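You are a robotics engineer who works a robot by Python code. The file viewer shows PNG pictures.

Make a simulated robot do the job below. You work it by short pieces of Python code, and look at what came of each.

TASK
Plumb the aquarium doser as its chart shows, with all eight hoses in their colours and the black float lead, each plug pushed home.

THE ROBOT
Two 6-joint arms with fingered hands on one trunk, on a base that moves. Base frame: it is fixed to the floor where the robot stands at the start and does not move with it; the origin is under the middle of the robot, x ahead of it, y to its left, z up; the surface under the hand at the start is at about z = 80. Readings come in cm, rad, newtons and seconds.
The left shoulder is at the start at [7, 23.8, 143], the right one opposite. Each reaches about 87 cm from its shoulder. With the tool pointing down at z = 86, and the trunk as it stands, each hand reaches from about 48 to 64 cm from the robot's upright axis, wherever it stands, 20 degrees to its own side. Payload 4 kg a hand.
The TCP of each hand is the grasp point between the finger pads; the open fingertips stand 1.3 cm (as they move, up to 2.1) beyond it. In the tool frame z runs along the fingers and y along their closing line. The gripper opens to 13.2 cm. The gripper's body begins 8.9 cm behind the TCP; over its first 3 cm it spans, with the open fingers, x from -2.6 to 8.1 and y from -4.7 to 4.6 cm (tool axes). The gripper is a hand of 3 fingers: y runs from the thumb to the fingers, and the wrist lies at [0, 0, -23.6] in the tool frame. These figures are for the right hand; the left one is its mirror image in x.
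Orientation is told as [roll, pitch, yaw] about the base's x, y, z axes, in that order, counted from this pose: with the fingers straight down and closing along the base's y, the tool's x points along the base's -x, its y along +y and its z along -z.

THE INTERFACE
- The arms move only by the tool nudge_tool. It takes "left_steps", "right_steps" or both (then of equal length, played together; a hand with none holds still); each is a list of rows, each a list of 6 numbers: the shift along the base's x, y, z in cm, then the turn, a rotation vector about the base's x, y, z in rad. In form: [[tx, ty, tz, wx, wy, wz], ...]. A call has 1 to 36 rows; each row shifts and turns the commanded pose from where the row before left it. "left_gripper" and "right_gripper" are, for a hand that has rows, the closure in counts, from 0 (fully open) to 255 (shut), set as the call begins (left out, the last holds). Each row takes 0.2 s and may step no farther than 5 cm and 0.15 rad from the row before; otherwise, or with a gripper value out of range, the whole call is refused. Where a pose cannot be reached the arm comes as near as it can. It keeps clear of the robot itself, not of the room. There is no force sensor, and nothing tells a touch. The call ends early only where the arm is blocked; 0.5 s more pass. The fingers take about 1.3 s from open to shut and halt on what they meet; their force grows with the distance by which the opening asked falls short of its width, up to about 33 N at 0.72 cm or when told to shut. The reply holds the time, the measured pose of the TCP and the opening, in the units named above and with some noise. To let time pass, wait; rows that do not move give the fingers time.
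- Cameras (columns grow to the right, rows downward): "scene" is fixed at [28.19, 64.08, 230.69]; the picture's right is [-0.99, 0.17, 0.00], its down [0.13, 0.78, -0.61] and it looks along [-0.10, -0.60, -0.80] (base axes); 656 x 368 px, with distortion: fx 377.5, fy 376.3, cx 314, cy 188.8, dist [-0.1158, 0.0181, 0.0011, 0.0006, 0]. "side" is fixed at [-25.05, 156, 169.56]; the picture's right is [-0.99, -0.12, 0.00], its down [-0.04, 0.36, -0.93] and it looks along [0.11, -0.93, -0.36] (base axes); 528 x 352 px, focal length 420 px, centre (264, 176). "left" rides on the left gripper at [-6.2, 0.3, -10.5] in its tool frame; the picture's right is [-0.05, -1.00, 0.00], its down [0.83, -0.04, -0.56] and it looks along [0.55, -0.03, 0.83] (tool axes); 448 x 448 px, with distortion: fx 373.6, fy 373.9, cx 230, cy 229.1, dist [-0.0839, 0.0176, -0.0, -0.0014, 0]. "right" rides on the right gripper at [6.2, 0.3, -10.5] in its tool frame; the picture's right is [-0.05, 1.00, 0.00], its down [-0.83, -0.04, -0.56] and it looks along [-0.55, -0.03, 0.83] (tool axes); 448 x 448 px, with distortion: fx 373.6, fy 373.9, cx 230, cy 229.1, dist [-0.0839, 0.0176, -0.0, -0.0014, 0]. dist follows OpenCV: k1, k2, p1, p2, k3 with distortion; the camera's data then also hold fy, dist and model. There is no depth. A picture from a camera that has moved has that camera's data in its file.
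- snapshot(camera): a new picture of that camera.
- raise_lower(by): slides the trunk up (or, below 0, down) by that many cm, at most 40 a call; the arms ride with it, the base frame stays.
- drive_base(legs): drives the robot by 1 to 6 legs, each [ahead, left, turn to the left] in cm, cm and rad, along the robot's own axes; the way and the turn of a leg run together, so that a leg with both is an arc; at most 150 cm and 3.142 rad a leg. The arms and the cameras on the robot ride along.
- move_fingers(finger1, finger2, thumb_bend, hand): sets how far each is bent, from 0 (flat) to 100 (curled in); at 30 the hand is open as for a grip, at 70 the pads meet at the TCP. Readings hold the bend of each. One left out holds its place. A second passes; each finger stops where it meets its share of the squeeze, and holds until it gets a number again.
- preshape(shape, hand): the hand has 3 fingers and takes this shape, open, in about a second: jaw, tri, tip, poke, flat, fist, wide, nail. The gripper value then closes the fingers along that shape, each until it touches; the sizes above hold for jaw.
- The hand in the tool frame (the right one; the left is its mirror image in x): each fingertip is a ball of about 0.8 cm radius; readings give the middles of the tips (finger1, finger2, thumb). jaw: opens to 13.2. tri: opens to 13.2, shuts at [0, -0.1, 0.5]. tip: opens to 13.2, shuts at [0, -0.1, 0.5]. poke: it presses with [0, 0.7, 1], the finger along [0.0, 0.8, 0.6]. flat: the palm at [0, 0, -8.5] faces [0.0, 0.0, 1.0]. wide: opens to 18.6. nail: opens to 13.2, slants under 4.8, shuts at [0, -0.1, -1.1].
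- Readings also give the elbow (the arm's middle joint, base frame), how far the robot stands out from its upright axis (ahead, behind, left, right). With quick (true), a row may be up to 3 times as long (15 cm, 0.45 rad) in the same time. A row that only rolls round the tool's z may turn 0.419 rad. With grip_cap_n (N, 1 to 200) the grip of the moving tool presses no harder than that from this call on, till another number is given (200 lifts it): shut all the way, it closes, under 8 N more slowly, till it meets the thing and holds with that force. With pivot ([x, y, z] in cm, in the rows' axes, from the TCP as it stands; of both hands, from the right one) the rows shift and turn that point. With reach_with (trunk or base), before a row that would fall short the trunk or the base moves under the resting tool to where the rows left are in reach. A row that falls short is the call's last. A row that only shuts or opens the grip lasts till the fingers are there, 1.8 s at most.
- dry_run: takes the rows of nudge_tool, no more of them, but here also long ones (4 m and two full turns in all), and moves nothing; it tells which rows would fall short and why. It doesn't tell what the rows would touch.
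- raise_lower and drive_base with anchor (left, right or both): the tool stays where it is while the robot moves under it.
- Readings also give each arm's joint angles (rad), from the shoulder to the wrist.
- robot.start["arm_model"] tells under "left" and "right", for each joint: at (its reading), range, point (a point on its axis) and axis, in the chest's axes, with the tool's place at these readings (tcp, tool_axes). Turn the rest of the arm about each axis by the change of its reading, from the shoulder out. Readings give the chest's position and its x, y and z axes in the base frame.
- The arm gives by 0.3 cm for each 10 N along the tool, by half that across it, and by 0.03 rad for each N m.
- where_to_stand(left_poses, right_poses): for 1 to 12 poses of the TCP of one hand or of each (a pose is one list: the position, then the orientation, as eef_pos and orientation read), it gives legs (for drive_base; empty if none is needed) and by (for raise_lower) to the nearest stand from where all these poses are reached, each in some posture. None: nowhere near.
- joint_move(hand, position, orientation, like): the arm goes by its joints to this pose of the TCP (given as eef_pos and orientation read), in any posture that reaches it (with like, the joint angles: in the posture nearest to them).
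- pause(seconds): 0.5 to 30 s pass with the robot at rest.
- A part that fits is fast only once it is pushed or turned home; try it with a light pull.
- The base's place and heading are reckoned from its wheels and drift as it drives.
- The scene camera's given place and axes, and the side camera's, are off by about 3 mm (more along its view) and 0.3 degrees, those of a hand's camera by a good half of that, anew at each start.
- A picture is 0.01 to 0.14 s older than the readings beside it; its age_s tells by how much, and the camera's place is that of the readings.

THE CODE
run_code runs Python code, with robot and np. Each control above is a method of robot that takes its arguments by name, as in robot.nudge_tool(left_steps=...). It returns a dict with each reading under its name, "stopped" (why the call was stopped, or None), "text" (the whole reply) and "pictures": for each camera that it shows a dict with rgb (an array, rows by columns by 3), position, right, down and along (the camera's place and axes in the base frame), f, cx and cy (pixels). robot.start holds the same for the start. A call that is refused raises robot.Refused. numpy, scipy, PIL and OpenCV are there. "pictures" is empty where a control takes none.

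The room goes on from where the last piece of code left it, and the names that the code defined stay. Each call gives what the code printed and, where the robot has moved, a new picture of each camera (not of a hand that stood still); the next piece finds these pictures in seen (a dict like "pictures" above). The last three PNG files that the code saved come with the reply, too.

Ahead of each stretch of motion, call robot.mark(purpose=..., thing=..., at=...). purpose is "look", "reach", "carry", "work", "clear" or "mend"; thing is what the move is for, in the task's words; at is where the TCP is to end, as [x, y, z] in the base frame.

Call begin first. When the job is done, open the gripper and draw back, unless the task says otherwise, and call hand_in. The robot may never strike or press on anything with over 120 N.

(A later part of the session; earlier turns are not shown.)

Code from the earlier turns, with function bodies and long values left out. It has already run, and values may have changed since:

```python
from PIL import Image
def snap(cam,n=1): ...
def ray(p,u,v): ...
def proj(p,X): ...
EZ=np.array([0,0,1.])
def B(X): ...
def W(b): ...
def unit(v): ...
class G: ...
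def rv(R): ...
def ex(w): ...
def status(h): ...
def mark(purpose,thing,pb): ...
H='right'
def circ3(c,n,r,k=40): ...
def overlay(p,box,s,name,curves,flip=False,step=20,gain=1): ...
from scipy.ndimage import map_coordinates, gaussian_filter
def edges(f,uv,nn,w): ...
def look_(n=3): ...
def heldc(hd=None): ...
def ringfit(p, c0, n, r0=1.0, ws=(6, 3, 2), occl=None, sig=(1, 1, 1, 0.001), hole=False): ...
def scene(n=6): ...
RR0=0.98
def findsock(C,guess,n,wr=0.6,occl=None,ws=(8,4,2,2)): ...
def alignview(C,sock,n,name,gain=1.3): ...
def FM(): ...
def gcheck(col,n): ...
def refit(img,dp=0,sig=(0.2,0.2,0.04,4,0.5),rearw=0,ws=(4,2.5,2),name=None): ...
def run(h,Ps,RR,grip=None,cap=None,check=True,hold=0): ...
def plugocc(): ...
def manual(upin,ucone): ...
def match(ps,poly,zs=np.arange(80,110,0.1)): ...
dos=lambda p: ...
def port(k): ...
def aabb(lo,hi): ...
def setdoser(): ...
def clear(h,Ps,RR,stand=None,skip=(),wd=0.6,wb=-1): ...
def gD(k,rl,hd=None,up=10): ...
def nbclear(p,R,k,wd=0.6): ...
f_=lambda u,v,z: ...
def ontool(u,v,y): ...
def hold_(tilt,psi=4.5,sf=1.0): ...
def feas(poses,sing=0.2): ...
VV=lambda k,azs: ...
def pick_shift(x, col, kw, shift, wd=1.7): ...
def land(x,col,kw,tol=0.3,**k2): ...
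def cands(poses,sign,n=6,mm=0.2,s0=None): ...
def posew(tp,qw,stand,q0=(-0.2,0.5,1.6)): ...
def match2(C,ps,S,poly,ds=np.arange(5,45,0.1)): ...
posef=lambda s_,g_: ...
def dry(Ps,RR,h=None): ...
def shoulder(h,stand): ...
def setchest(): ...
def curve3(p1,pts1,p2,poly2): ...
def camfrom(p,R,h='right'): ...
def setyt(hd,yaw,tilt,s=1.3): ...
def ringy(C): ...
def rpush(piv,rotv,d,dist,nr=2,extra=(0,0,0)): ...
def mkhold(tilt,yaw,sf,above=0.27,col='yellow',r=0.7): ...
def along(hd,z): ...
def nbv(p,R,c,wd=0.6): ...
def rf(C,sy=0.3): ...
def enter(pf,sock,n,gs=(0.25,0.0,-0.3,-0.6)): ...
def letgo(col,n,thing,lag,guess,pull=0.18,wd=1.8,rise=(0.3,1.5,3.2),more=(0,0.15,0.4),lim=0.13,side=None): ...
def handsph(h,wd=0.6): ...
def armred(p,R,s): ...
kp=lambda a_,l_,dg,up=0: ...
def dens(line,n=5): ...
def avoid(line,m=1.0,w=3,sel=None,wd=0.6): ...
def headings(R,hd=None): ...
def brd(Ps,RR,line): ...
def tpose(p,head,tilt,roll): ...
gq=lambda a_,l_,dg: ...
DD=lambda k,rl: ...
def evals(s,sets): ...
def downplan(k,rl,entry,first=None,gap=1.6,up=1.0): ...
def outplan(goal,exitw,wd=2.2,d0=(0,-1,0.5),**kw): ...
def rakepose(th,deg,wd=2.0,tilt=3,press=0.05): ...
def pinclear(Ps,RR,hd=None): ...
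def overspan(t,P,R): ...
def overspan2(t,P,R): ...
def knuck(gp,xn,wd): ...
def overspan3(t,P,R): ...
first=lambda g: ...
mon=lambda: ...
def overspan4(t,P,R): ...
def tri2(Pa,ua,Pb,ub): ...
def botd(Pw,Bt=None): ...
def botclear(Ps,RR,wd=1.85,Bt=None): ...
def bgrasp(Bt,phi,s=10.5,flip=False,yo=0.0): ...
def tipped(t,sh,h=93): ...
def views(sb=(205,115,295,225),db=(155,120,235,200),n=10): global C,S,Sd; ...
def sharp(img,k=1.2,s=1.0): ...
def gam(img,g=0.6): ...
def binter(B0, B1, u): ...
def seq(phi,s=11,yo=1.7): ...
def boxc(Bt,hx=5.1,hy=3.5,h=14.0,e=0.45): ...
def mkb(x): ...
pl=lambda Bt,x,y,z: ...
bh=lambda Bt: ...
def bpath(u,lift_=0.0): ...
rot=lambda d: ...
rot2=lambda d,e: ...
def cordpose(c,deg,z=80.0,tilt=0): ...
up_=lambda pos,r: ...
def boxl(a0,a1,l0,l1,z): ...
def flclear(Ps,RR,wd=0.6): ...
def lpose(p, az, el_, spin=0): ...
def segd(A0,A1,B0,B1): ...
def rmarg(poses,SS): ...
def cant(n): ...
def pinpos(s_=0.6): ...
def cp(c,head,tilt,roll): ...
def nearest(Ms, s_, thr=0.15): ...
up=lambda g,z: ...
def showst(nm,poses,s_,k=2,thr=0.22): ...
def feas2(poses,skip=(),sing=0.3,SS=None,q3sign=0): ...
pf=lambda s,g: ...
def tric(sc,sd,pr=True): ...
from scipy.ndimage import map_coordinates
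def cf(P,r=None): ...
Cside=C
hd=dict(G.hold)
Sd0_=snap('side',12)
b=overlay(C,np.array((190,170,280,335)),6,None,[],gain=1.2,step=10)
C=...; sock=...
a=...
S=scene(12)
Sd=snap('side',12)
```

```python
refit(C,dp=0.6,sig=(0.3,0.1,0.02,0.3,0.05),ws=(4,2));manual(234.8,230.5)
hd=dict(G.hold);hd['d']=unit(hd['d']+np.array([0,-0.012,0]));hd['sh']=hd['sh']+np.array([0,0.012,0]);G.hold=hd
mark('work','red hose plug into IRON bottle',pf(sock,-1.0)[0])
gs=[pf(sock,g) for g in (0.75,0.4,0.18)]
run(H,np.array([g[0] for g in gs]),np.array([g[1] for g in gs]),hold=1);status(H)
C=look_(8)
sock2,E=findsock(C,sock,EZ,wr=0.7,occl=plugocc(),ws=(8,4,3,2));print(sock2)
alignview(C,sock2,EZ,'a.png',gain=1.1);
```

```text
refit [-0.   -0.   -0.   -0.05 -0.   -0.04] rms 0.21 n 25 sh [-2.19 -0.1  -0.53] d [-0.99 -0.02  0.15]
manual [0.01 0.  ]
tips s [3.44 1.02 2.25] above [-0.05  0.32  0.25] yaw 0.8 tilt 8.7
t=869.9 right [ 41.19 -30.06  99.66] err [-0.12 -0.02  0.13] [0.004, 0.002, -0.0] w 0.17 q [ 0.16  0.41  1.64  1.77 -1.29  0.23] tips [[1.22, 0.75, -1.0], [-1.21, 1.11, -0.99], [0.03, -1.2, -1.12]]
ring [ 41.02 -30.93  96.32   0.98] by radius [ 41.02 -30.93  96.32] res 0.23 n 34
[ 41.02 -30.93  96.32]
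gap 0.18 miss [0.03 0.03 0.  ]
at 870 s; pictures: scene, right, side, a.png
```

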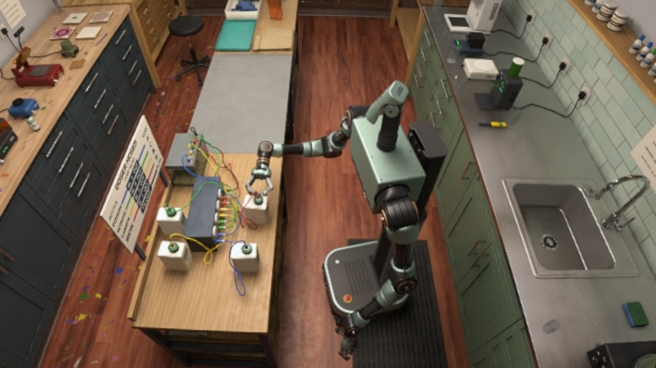

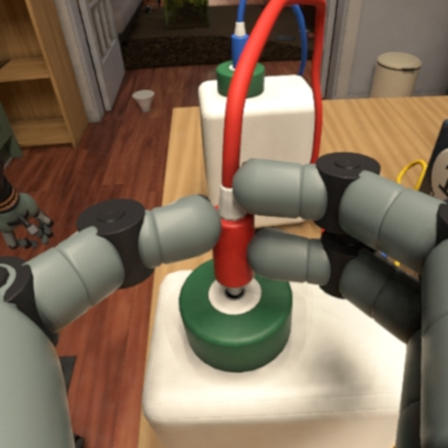

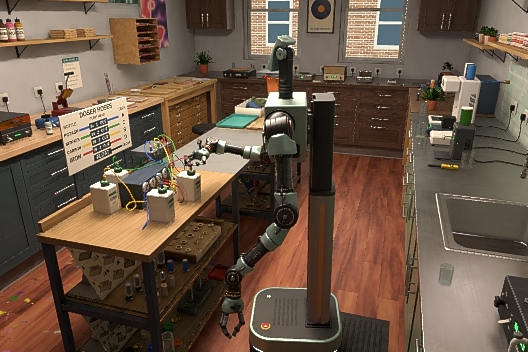

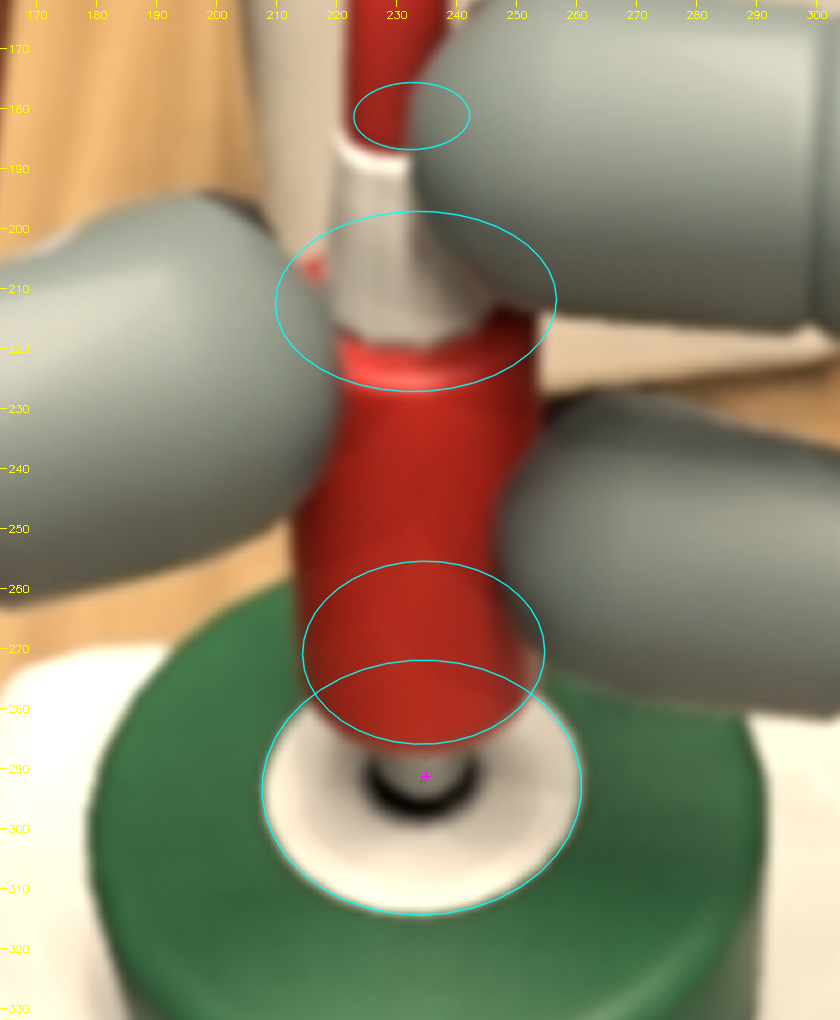

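```python
rf(C);refit(C,dp=-2.0,sig=(0.3,0.1,0.02,0.3,0.05),ws=(4,2));manual(234.3,230.8)
overlay(C,np.array((190,170,280,320)),6,'b.png',heldc(),gain=1.1,step=10)
hd=dict(G.hold);hd['d']=unit(hd['d']+np.array([0,-0.01,0]));hd['sh']=hd['sh']+np.array([0,0.01,0]);G.hold=hd
sock=np.array([41.03,-30.92,96.32])
gs=[pf(sock,g) for g in (0.0,-0.3,-0.6)];p,R=G.cmd[H]
print(gs[0][0]-p,np.degrees(rv(gs[0][1]@R.T)))
run(H,np.array([g[0] for g in gs]),np.array([g[1] for g in gs]),hold=1);status(H)
C=look_(8)
sock2,E=findsock(C,sock,EZ,wr=0.7,occl=plugocc(),ws=(8,4,3,2));print(sock2)
alignview(C,sock2,EZ,'a.png',gain=1.1);
```

```text
refit2 [ 0.04 -0.04 -0.    0.18] dpitch 3.2 res 0.06 sh [-2.22 -0.11 -0.61]
tips s [3.48 1.07 2.26] above [0.06 0.29 0.3 ] yaw 1.4 tilt 5.5
refit [ 0.04  0.   -0.    0.1   0.   -0.03] rms 0.23 n 24 sh [-2.25 -0.11 -0.55] d [-0.99 -0.02  0.13]
manual [0.01 0.  ]
tips s [3.51 1.11 2.31] above [-0.01  0.3   0.27] yaw 1.2 tilt 7.5
[-0.01 -0.03 -0.09] [ 1.13 -0.38  0.  ]
t=870.7 right [ 41.23 -30.16  99.19] err [-0.07 -0.09  0.35] [0.004, -0.001, 0.007] w 0.17 q [ 0.16  0.4   1.61  1.79 -1.3   0.19] tips [[1.22, 0.75, -1.0], [-1.21, 1.11, -0.99], [0.03, -1.2, -1.12]]
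ring [ 40.97 -31.14  96.32   0.95] by radius [ 41.01 -30.9   96.04] res 0.25 n 32
[ 41.   -30.97  96.13]
gap -0.41 miss [0.03 0.05 0.  ]
at 871 s; pictures: scene, right, side, b.png, a.png
```

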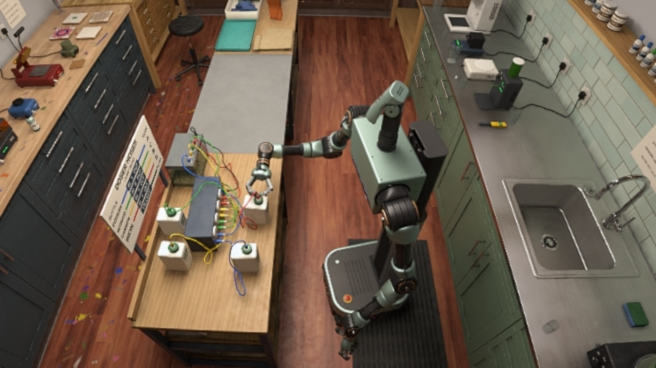

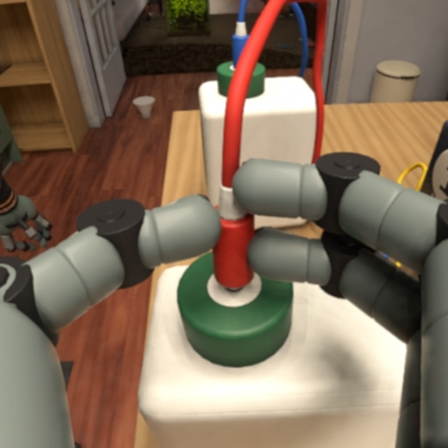

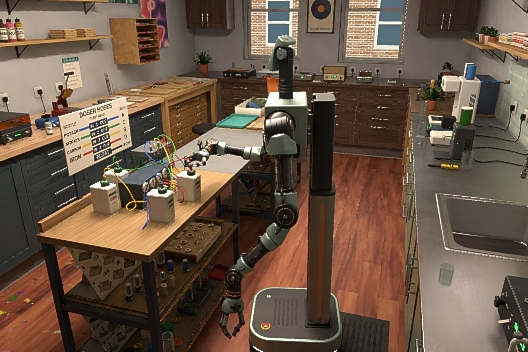

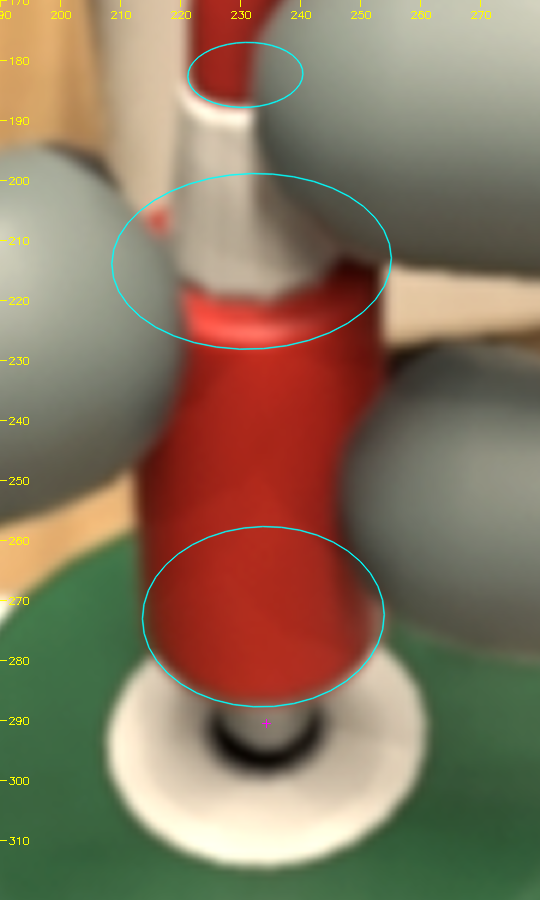

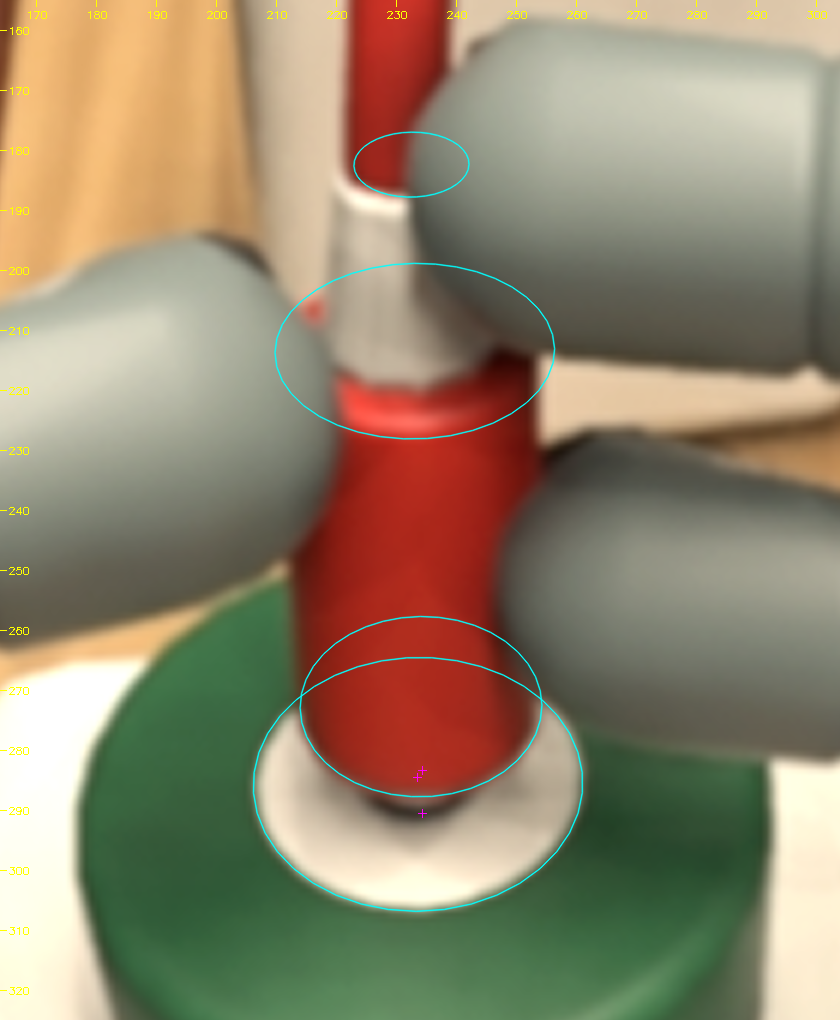

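```python
rpush(sock,[0,0,0],-EZ,0.85,nr=3)
C,x,y=gcheck('red',EZ)
```

```text
t=871.6 right [ 41.2  -30.04  98.84] err [-0.1   0.03  0.85] [0.005, -0.007, 0.005] w 0.18 q [ 0.16  0.39  1.59  1.79 -1.3   0.17] tips [[1.22, 0.75, -1.0], [-1.21, 1.11, -0.99], [0.03, -1.2, -1.12]]
refit2 [-0.01 -0.01 -0.    1.11] dpitch 3.0 res 0.02 sh [-2.23 -0.1  -0.63]
tips s [3.48 1.06 2.28] above [0.1  0.28 0.31] yaw 0.6 tilt 4.5
ring [ 40.98 -31.02  95.81   0.96] gap 0.140 lat -0.027 r 0.685 yaw -1.2 rms 0.21
at 872 s; pictures: scene, right, side, a.png
```

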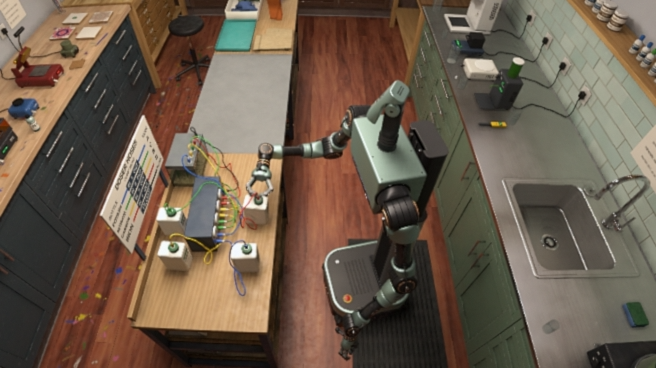

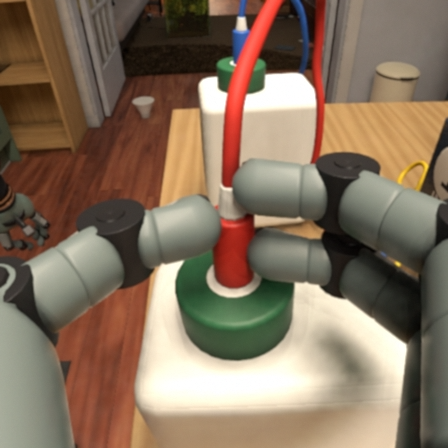

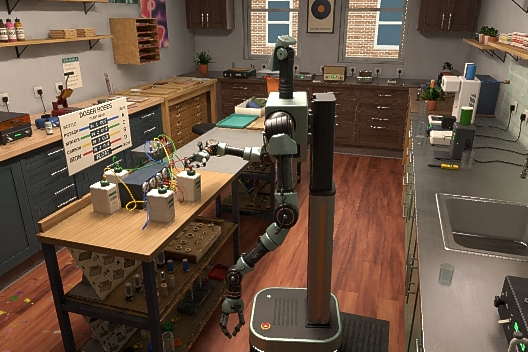

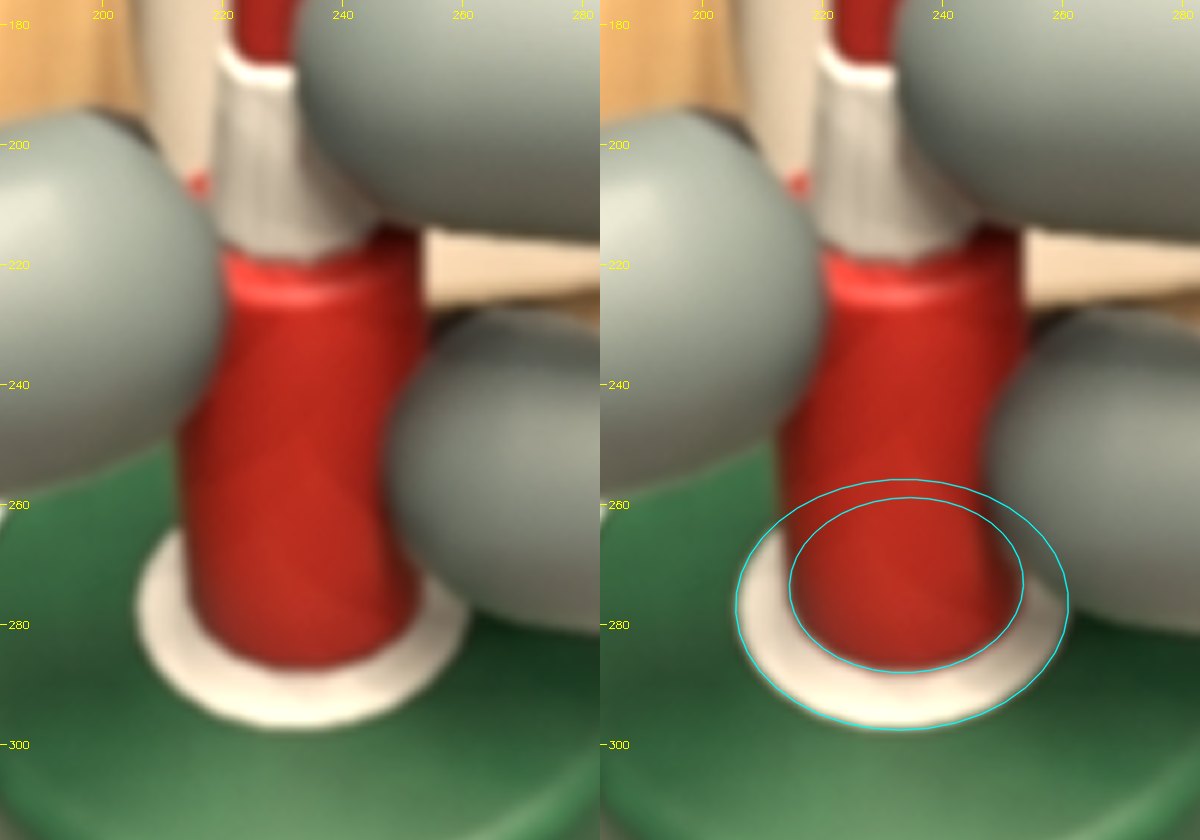

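```python
overlay(Cside,np.array((180,200,400,430)),5,'a.png',[],gain=1.0,step=10)
Sd=snap('side',24);overlay(Sd,np.array((165,160,210,215)),18,'b.png',[],step=5,gain=1.2)
def vline(Cc,uv0,uv1):
    o,w0=ray(Cc,*uv0);_,w1=ray(Cc,*uv1);return unit(np.cross(B(w0),B(w1)))
```

```text
at 872 s; pictures: a.png, b.png
```

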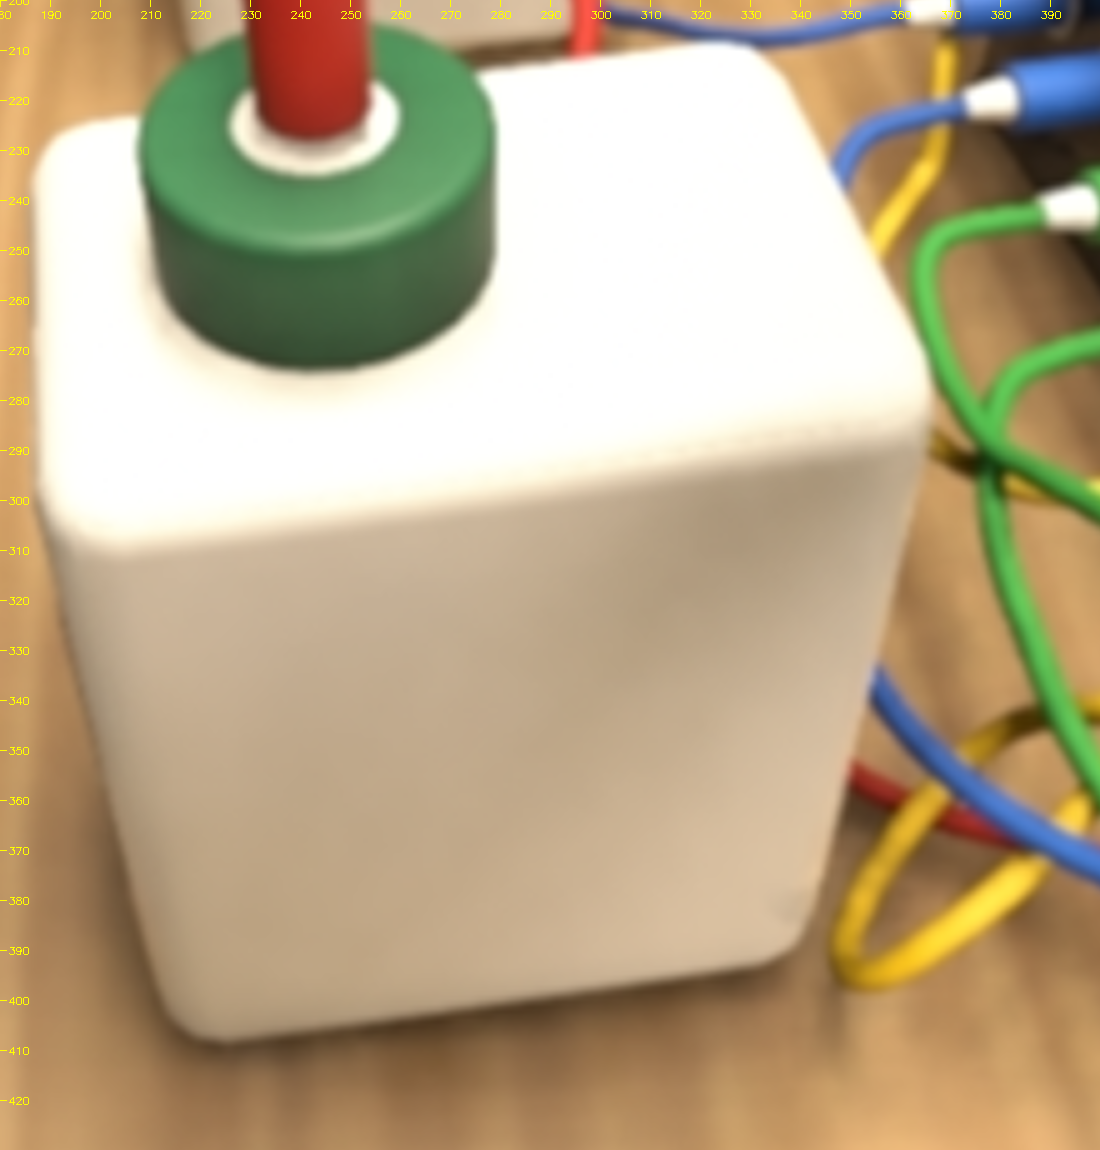

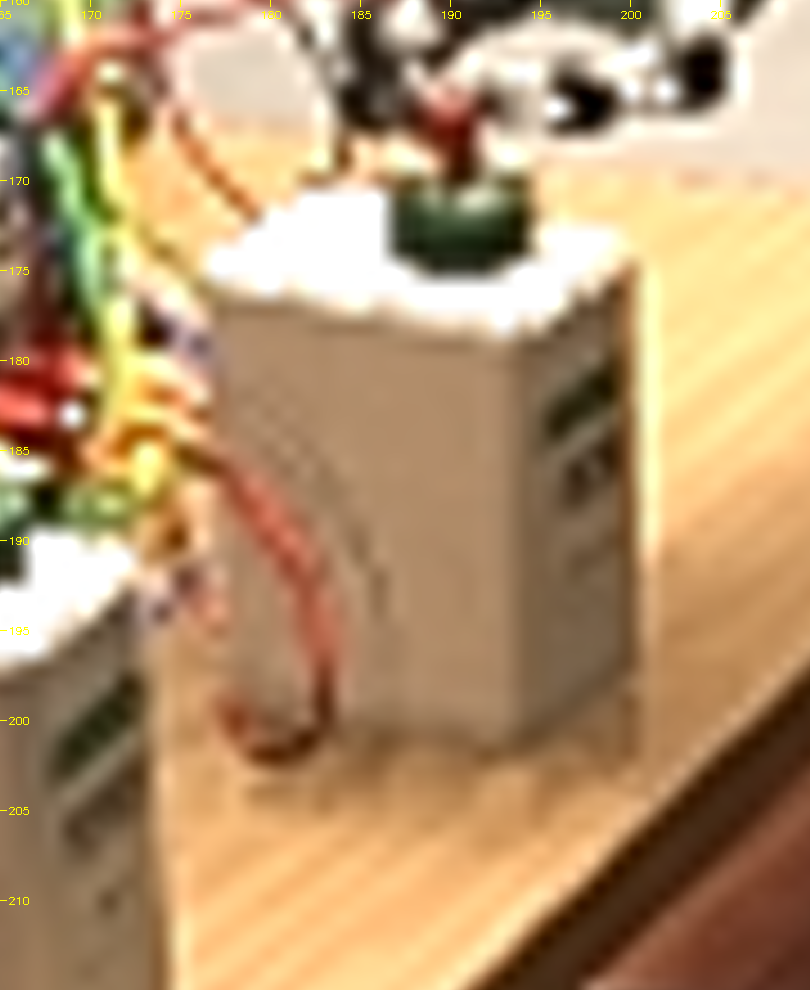

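```python
def edgefit(Cc,a,b,w=4,n=25):
    g=gaussian_filter(np.log(Cc['rgb'].astype(float)[...,2]+10),0.6)-gaussian_filter(np.log(Cc['rgb'].astype(float)[...,0]+10),0.6)
    a=np.array(a,float);b=np.array(b,float);uv=a+np.outer(np.linspace(0,1,n),b-a);t=unit(b-a);nn=np.tile([t[1],-t[0]],(n,1))
    best=None
    for s in (1,-1):
        E,gr=edges(g*s,uv,nn,w)
        if best is None or np.median(gr)>best[1]: best=(E,np.median(gr))
    E=best[0];Wd=np.array([B(ray(Cc,*e)[1]) for e in E])
    wt=np.ones(n)
    for _ in range(5):
        nrm=np.linalg.svd(Wd*wt[:,None])[2][-1];r_=Wd@nrm*373;wt=1/np.sqrt(1+(r_/0.3)**2)
    return nrm,E,np.median(np.abs(r_))
nl,El,e1=edgefit(Cside,(190,308),(211,394));nr,Er,e2=edgefit(Cside,(364,294),(343,378))
ax=unit(np.cross(nl,nr));ax*=np.sign(ax[2]);print('axis',np.round(ax,3),e1,e2,np.degrees(np.arccos(ax[2])))
overlay(Cside,np.array((180,200,400,430)),4,'a.png',[El,Er],gain=1.0,step=20)
# ring normal from the present picture
x0,E,e=ringfit(C,x[:3],EZ,RR0,sig=[1,1,0.001,0.2],ws=(3,2),occl=lambda uv:FM()(uv)*(uv[:,1]>268))
for tx in (-6,-4,-3,-2,0):
    print(tx,[round(ringfit(C,x[:3],unit([np.radians(tx),np.radians(ty),1]),RR0,sig=[1,1,0.001,0.2],ws=(3,2),occl=lambda uv:FM()(uv)*(uv[:,1]>268))[2],3) for ty in (-4,-2,0,2,4)])
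```

```text
axis [-0.05  0.03  1.  ] 0.1326860911511786 0.11578791585444301 3.1153222018354314
-6 [0.186, 0.162, 0.069, 0.192, 0.267]
-4 [0.185, 0.095, 0.059, 0.126, 0.213]
-3 [0.205, 0.153, 0.052, 0.096, 0.178]
-2 [0.237, 0.154, 0.082, 0.072, 0.154]
0 [0.289, 0.27, 0.19, 0.08, 0.109]
at 872 s; pictures: a.png
```

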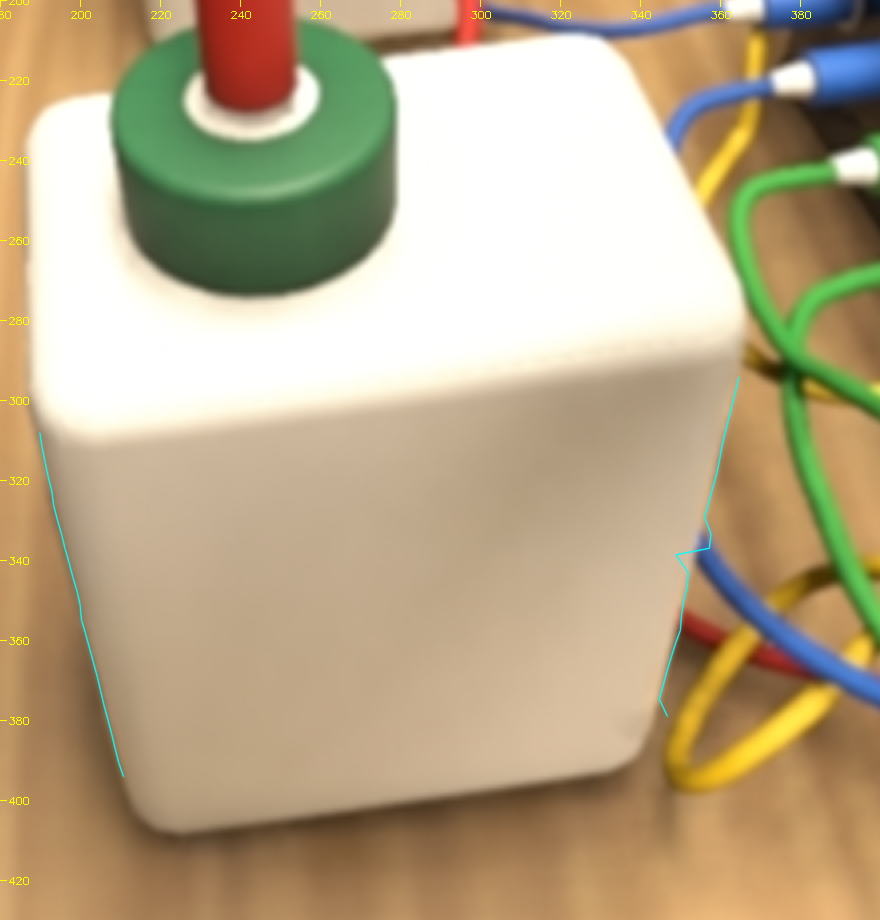

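```python
nI=unit([-0.057,0.008,1.0])
hd=dict(G.hold);hd['d']=unit(hd['d']+np.array([0,0.0,0.03]));G.hold=hd
print(cant(nI),np.degrees(np.linalg.norm(cant(nI))))
rpush(pinpos(0.15),cant(nI),-nI,0.08,nr=3)
C,x,y=gcheck('red',nI)
```

```text
[ 0.02 -0.04  0.  ] 2.5344974107140965
t=872.8 right [ 41.05 -30.08  98.65] err [-0.16  0.03  0.71] [0.005, -0.003, 0.002] w 0.18 q [ 0.15  0.39  1.59  1.81 -1.29  0.12] tips [[1.22, 0.75, -1.0], [-1.21, 1.11, -0.99], [0.03, -1.2, -1.12]]
refit2 [-0.04 -0.01 -0.   -0.15] dpitch 1.4 res 0.02 sh [-2.19 -0.11 -0.67]
tips s [3.43 1.02 2.23] above [0.04 0.24 0.26] yaw 0.8 tilt 4.8
ring [ 41.01 -31.01  95.79   0.98] gap 0.067 lat 0.003 r 0.677 yaw -0.1 rms 0.20
at 873 s; pictures: scene, right, side, a.png
```

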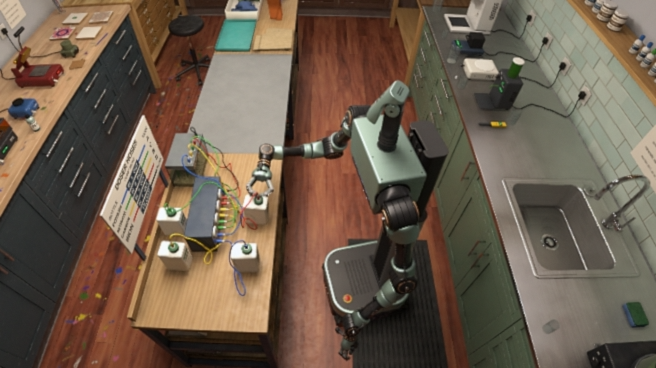

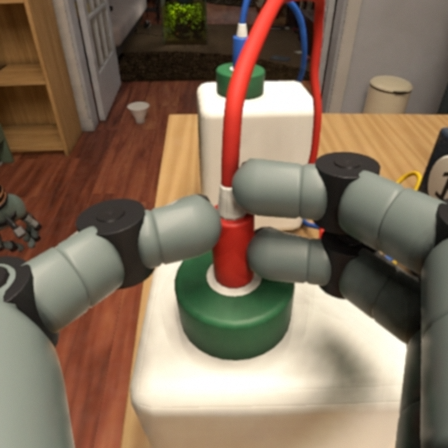

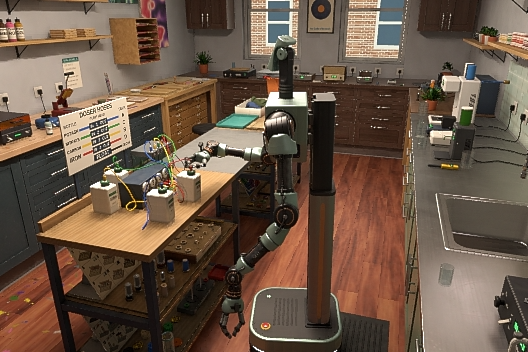

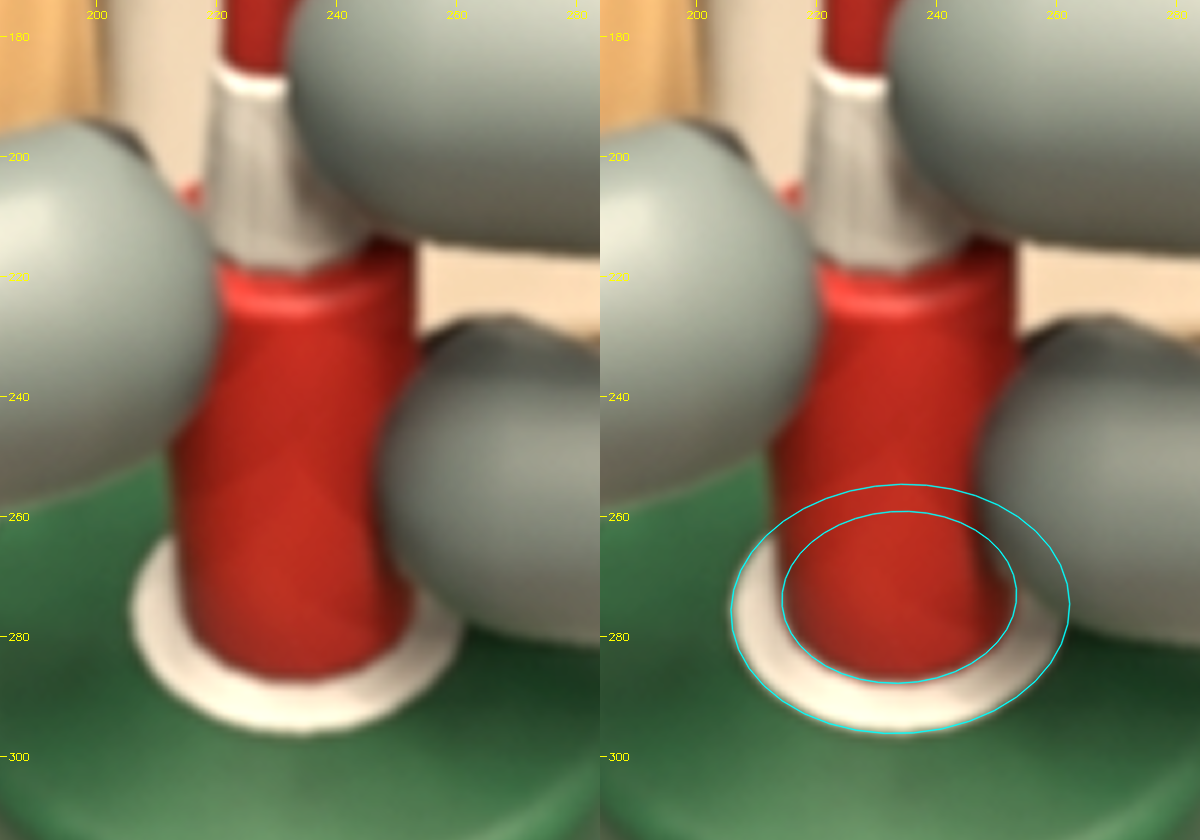

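```python
hd=dict(G.hold);hd['d']=unit(hd['d']+np.array([0,0.0,0.03]));G.hold=hd
print(cant(nI),np.degrees(np.linalg.norm(cant(nI))))
rpush(pinpos(0.15),cant(nI),-nI,0.3,nr=2)
C,x,y=gcheck('red',nI)
```

```text
[-0.01 -0.   -0.  ] 0.35855831581260705
t=873.4 right [ 41.03 -30.06  98.64] err [-0.19  0.04  1.01] [0.012, -0.009, 0.004] w 0.18 q [ 0.15  0.39  1.58  1.81 -1.29  0.1 ] tips [[1.22, 0.75, -1.0], [-1.21, 1.11, -0.99], [0.03, -1.2, -1.12]]
refit2 [-0.04  0.   -0.   -0.04] dpitch 1.5 res 0.03 sh [-2.15 -0.11 -0.72]
tips s [3.39 0.97 2.18] above [-0.01  0.19  0.21] yaw 0.8 tilt 5.0
ring [ 41.03 -31.05  95.54   0.98] gap 0.061 lat 0.008 r 0.676 yaw -0.2 rms 0.19
at 873 s; pictures: scene, right, side, a.png
```

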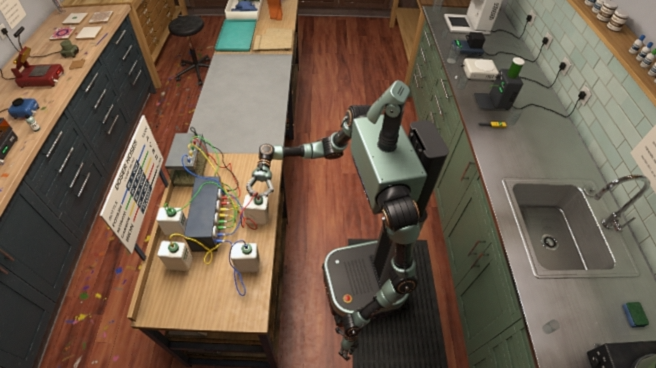

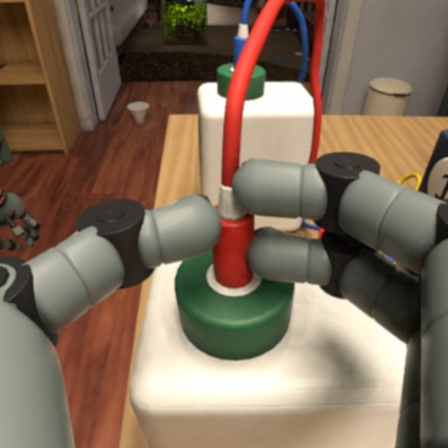

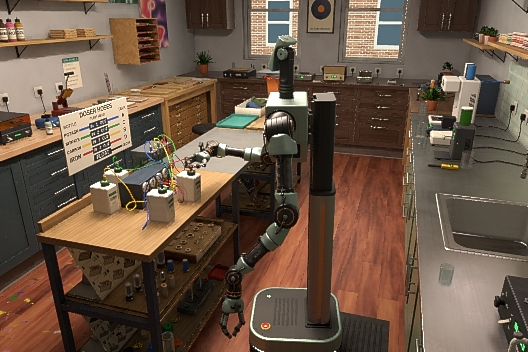

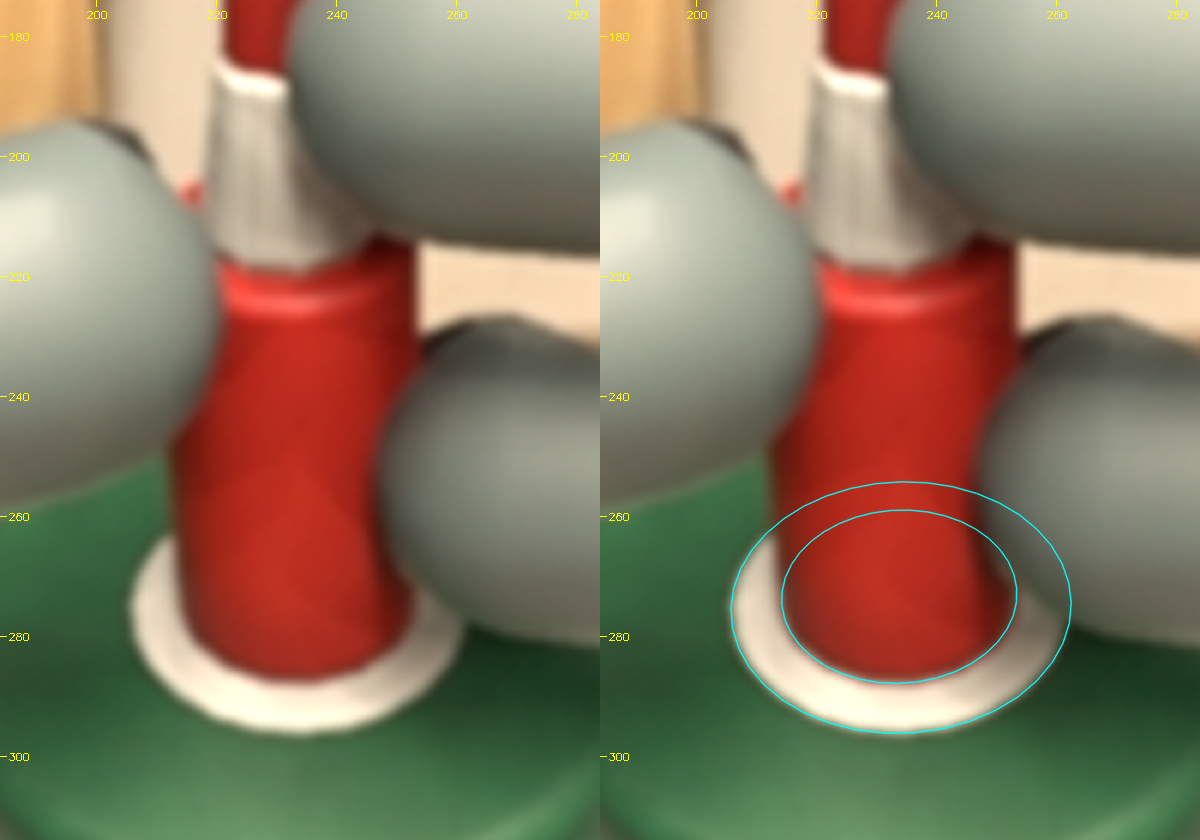

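```python
p,R=G.cmd[H]
mark('work','red hose plug in IRON bottle: light pull',p+nI*1.05)
run(H,np.array([p+nI*0.45,p+nI*0.85,p+nI*1.1]),np.array([R]*3),hold=1);status(H)
C,x,y=gcheck('red',nI)
```

```text
t=874.3 right [ 41.08 -30.07  98.67] err [-0.08  0.02 -0.06] [0.002, 0.003, 0.005] w 0.17 q [ 0.15  0.4   1.6   1.81 -1.29  0.13] tips [[1.22, 0.75, -1.0], [-1.21, 1.11, -0.99], [0.03, -1.2, -1.12]]
refit2 [ 0.01 -0.01 -0.    0.16] dpitch -0.5 res 0.00 sh [-2.15 -0.11 -0.7 ]
tips s [3.39 0.97 2.19] above [-0.03  0.2   0.21] yaw 0.7 tilt 5.5
ring [ 40.94 -31.04  96.63   0.97] gap 0.078 lat -0.004 r 0.677 yaw -0.3 rms 0.21
at 874 s; pictures: scene, right, side, a.png
```

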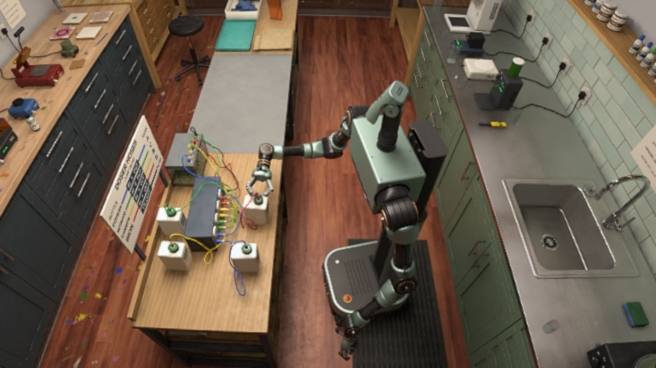

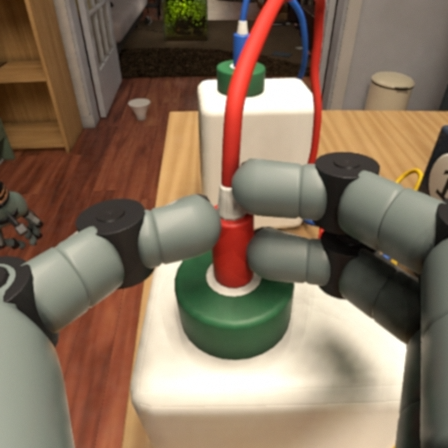

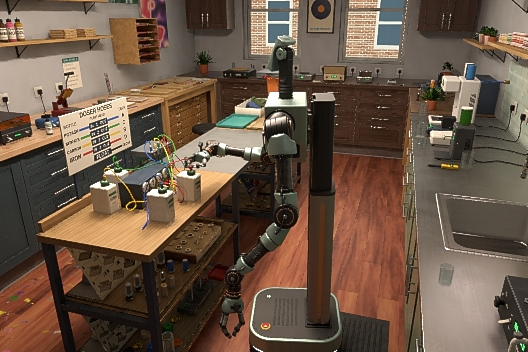

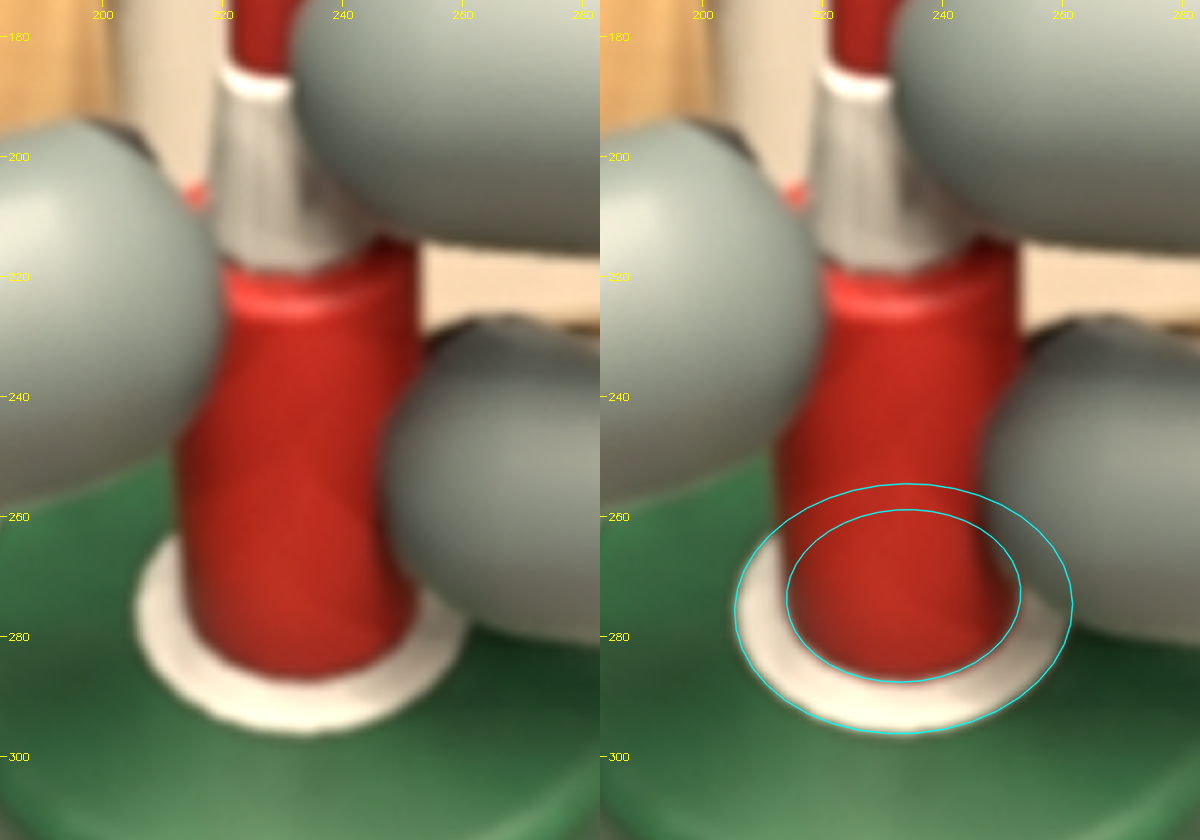

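```python
def band(C,g,n,ch,angs=(-40,-20,0,20)):
    lin=(C['rgb'].astype(float)/255)**2.2;o_=B(C['position']);v=unit(o_-g);h=unit(v-n*(v@n));el=np.arcsin(v@n);out=[]
    for a in angs:
        d=ex(n*np.radians(a))@h;rr=np.linspace(0.3,1.35,106);uv=np.array([proj(C,W(g+d*r_)) for r_ in rr])
        pr=map_coordinates(lin[...,ch],[uv[:,1]-0.5,uv[:,0]-0.5],order=1)
        i=pr.argmax();lo=pr[:10].mean();hi=pr[-10:].mean();pk=pr[i]
        ri=np.interp((lo+pk)/2,pr[:i+1],rr[:i+1]);ro=np.interp(-(hi+pk)/2,-pr[i:],rr[i:])
        out.append((a,round(float(ri),3),round(float(ro),3),round(float(ro-ri),3)))
    print('el %.0f'%np.degrees(el),out)
C=look_(24)
for ch in (1,2): band(C,x[:3],nI,ch,(-70,-50,-20,0,20,40))
overlay(C,np.array((195,255,270,305)),14,'a.png',[],gain=1.0,step=5);
```

```text
el 47 [(-70, 0.673, 0.935, 0.262), (-50, 0.651, 0.943, 0.292), (-20, 0.655, 0.957, 0.302), (0, 0.668, 0.97, 0.302), (20, 0.677, 0.97, 0.293), (40, 0.678, 0.966, 0.288)]
el 47 [(-70, 0.673, 0.934, 0.261), (-50, 0.65, 0.941, 0.291), (-20, 0.654, 0.956, 0.302), (0, 0.668, 0.969, 0.3), (20, 0.677, 0.968, 0.291), (40, 0.677, 0.966, 0.289)]
at 874 s; pictures: a.png
```

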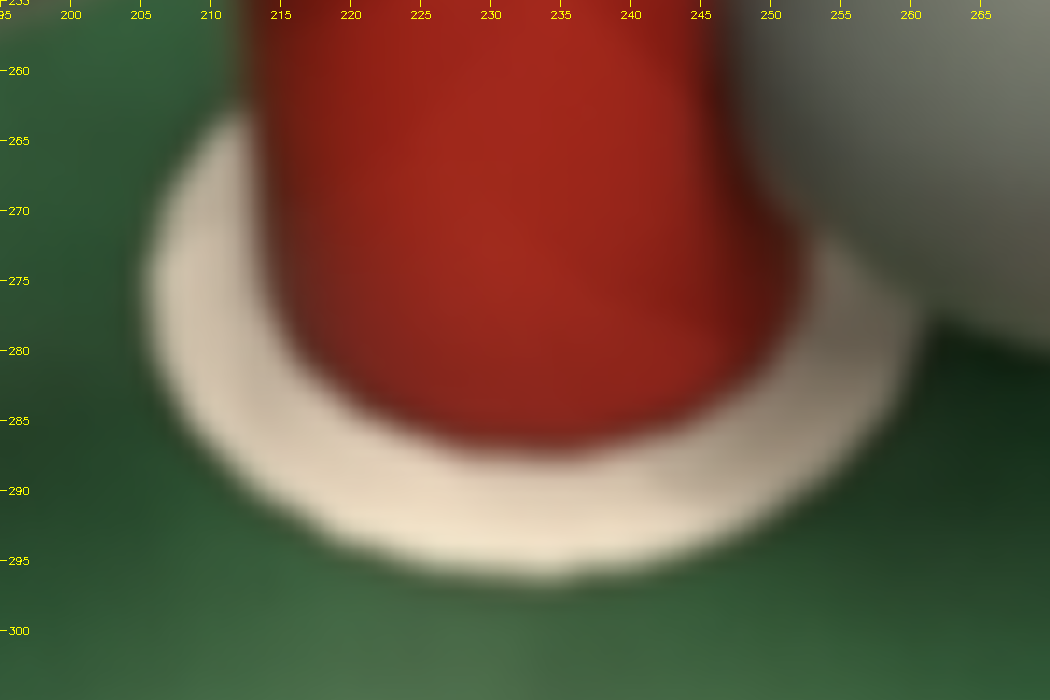

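```python
p,R=G.cmd[H];Cb=C
run(H,np.array([p+nI*0.15,p+nI*0.3]),np.array([R]*2),hold=1);status(H)
C,x,y=gcheck('red',nI)
C=look_(16);band(C,x[:3],nI,2,(-70,-50,-20,0,20,40))
Image.fromarray(np.hstack([overlay(Cb,np.array((110,60,400,448)),2.4,None,[],step=20),overlay(C,np.array((110,60,400,448)),2.4,None,[],step=20)])).save('b.png')
```

```text
t=875.1 right [ 41.17 -29.92  98.92] err [ 0.02  0.16 -0.11] [0.003, 0.002, 0.004] w 0.15 q [ 0.15  0.4   1.61  1.8  -1.29  0.14] tips [[1.22, 0.75, -1.0], [-1.21, 1.11, -0.99], [0.01, -1.2, -0.97]]
refit2 [ 0.01 -0.   -0.    0.04] dpitch -0.4 res -0.03 sh [-2.14 -0.12 -0.69]
tips s [3.38 0.97 2.16] above [-0.04  0.2   0.05] yaw 0.6 tilt 5.9
ring [ 40.91 -31.27  96.93   0.94] gap 0.340 lat 0.011 r 0.679 yaw -0.3 rms 0.17
el 48 [(-70, 0.584, 0.905, 0.321), (-50, 0.547, 0.904, 0.358), (-20, 0.583, 0.925, 0.342), (0, 0.574, 0.941, 0.366), (20, 0.499, 0.945, 0.446), (40, 0.484, 0.944, 0.46)]
at 875 s; pictures: scene, side, a.png, b.png
```

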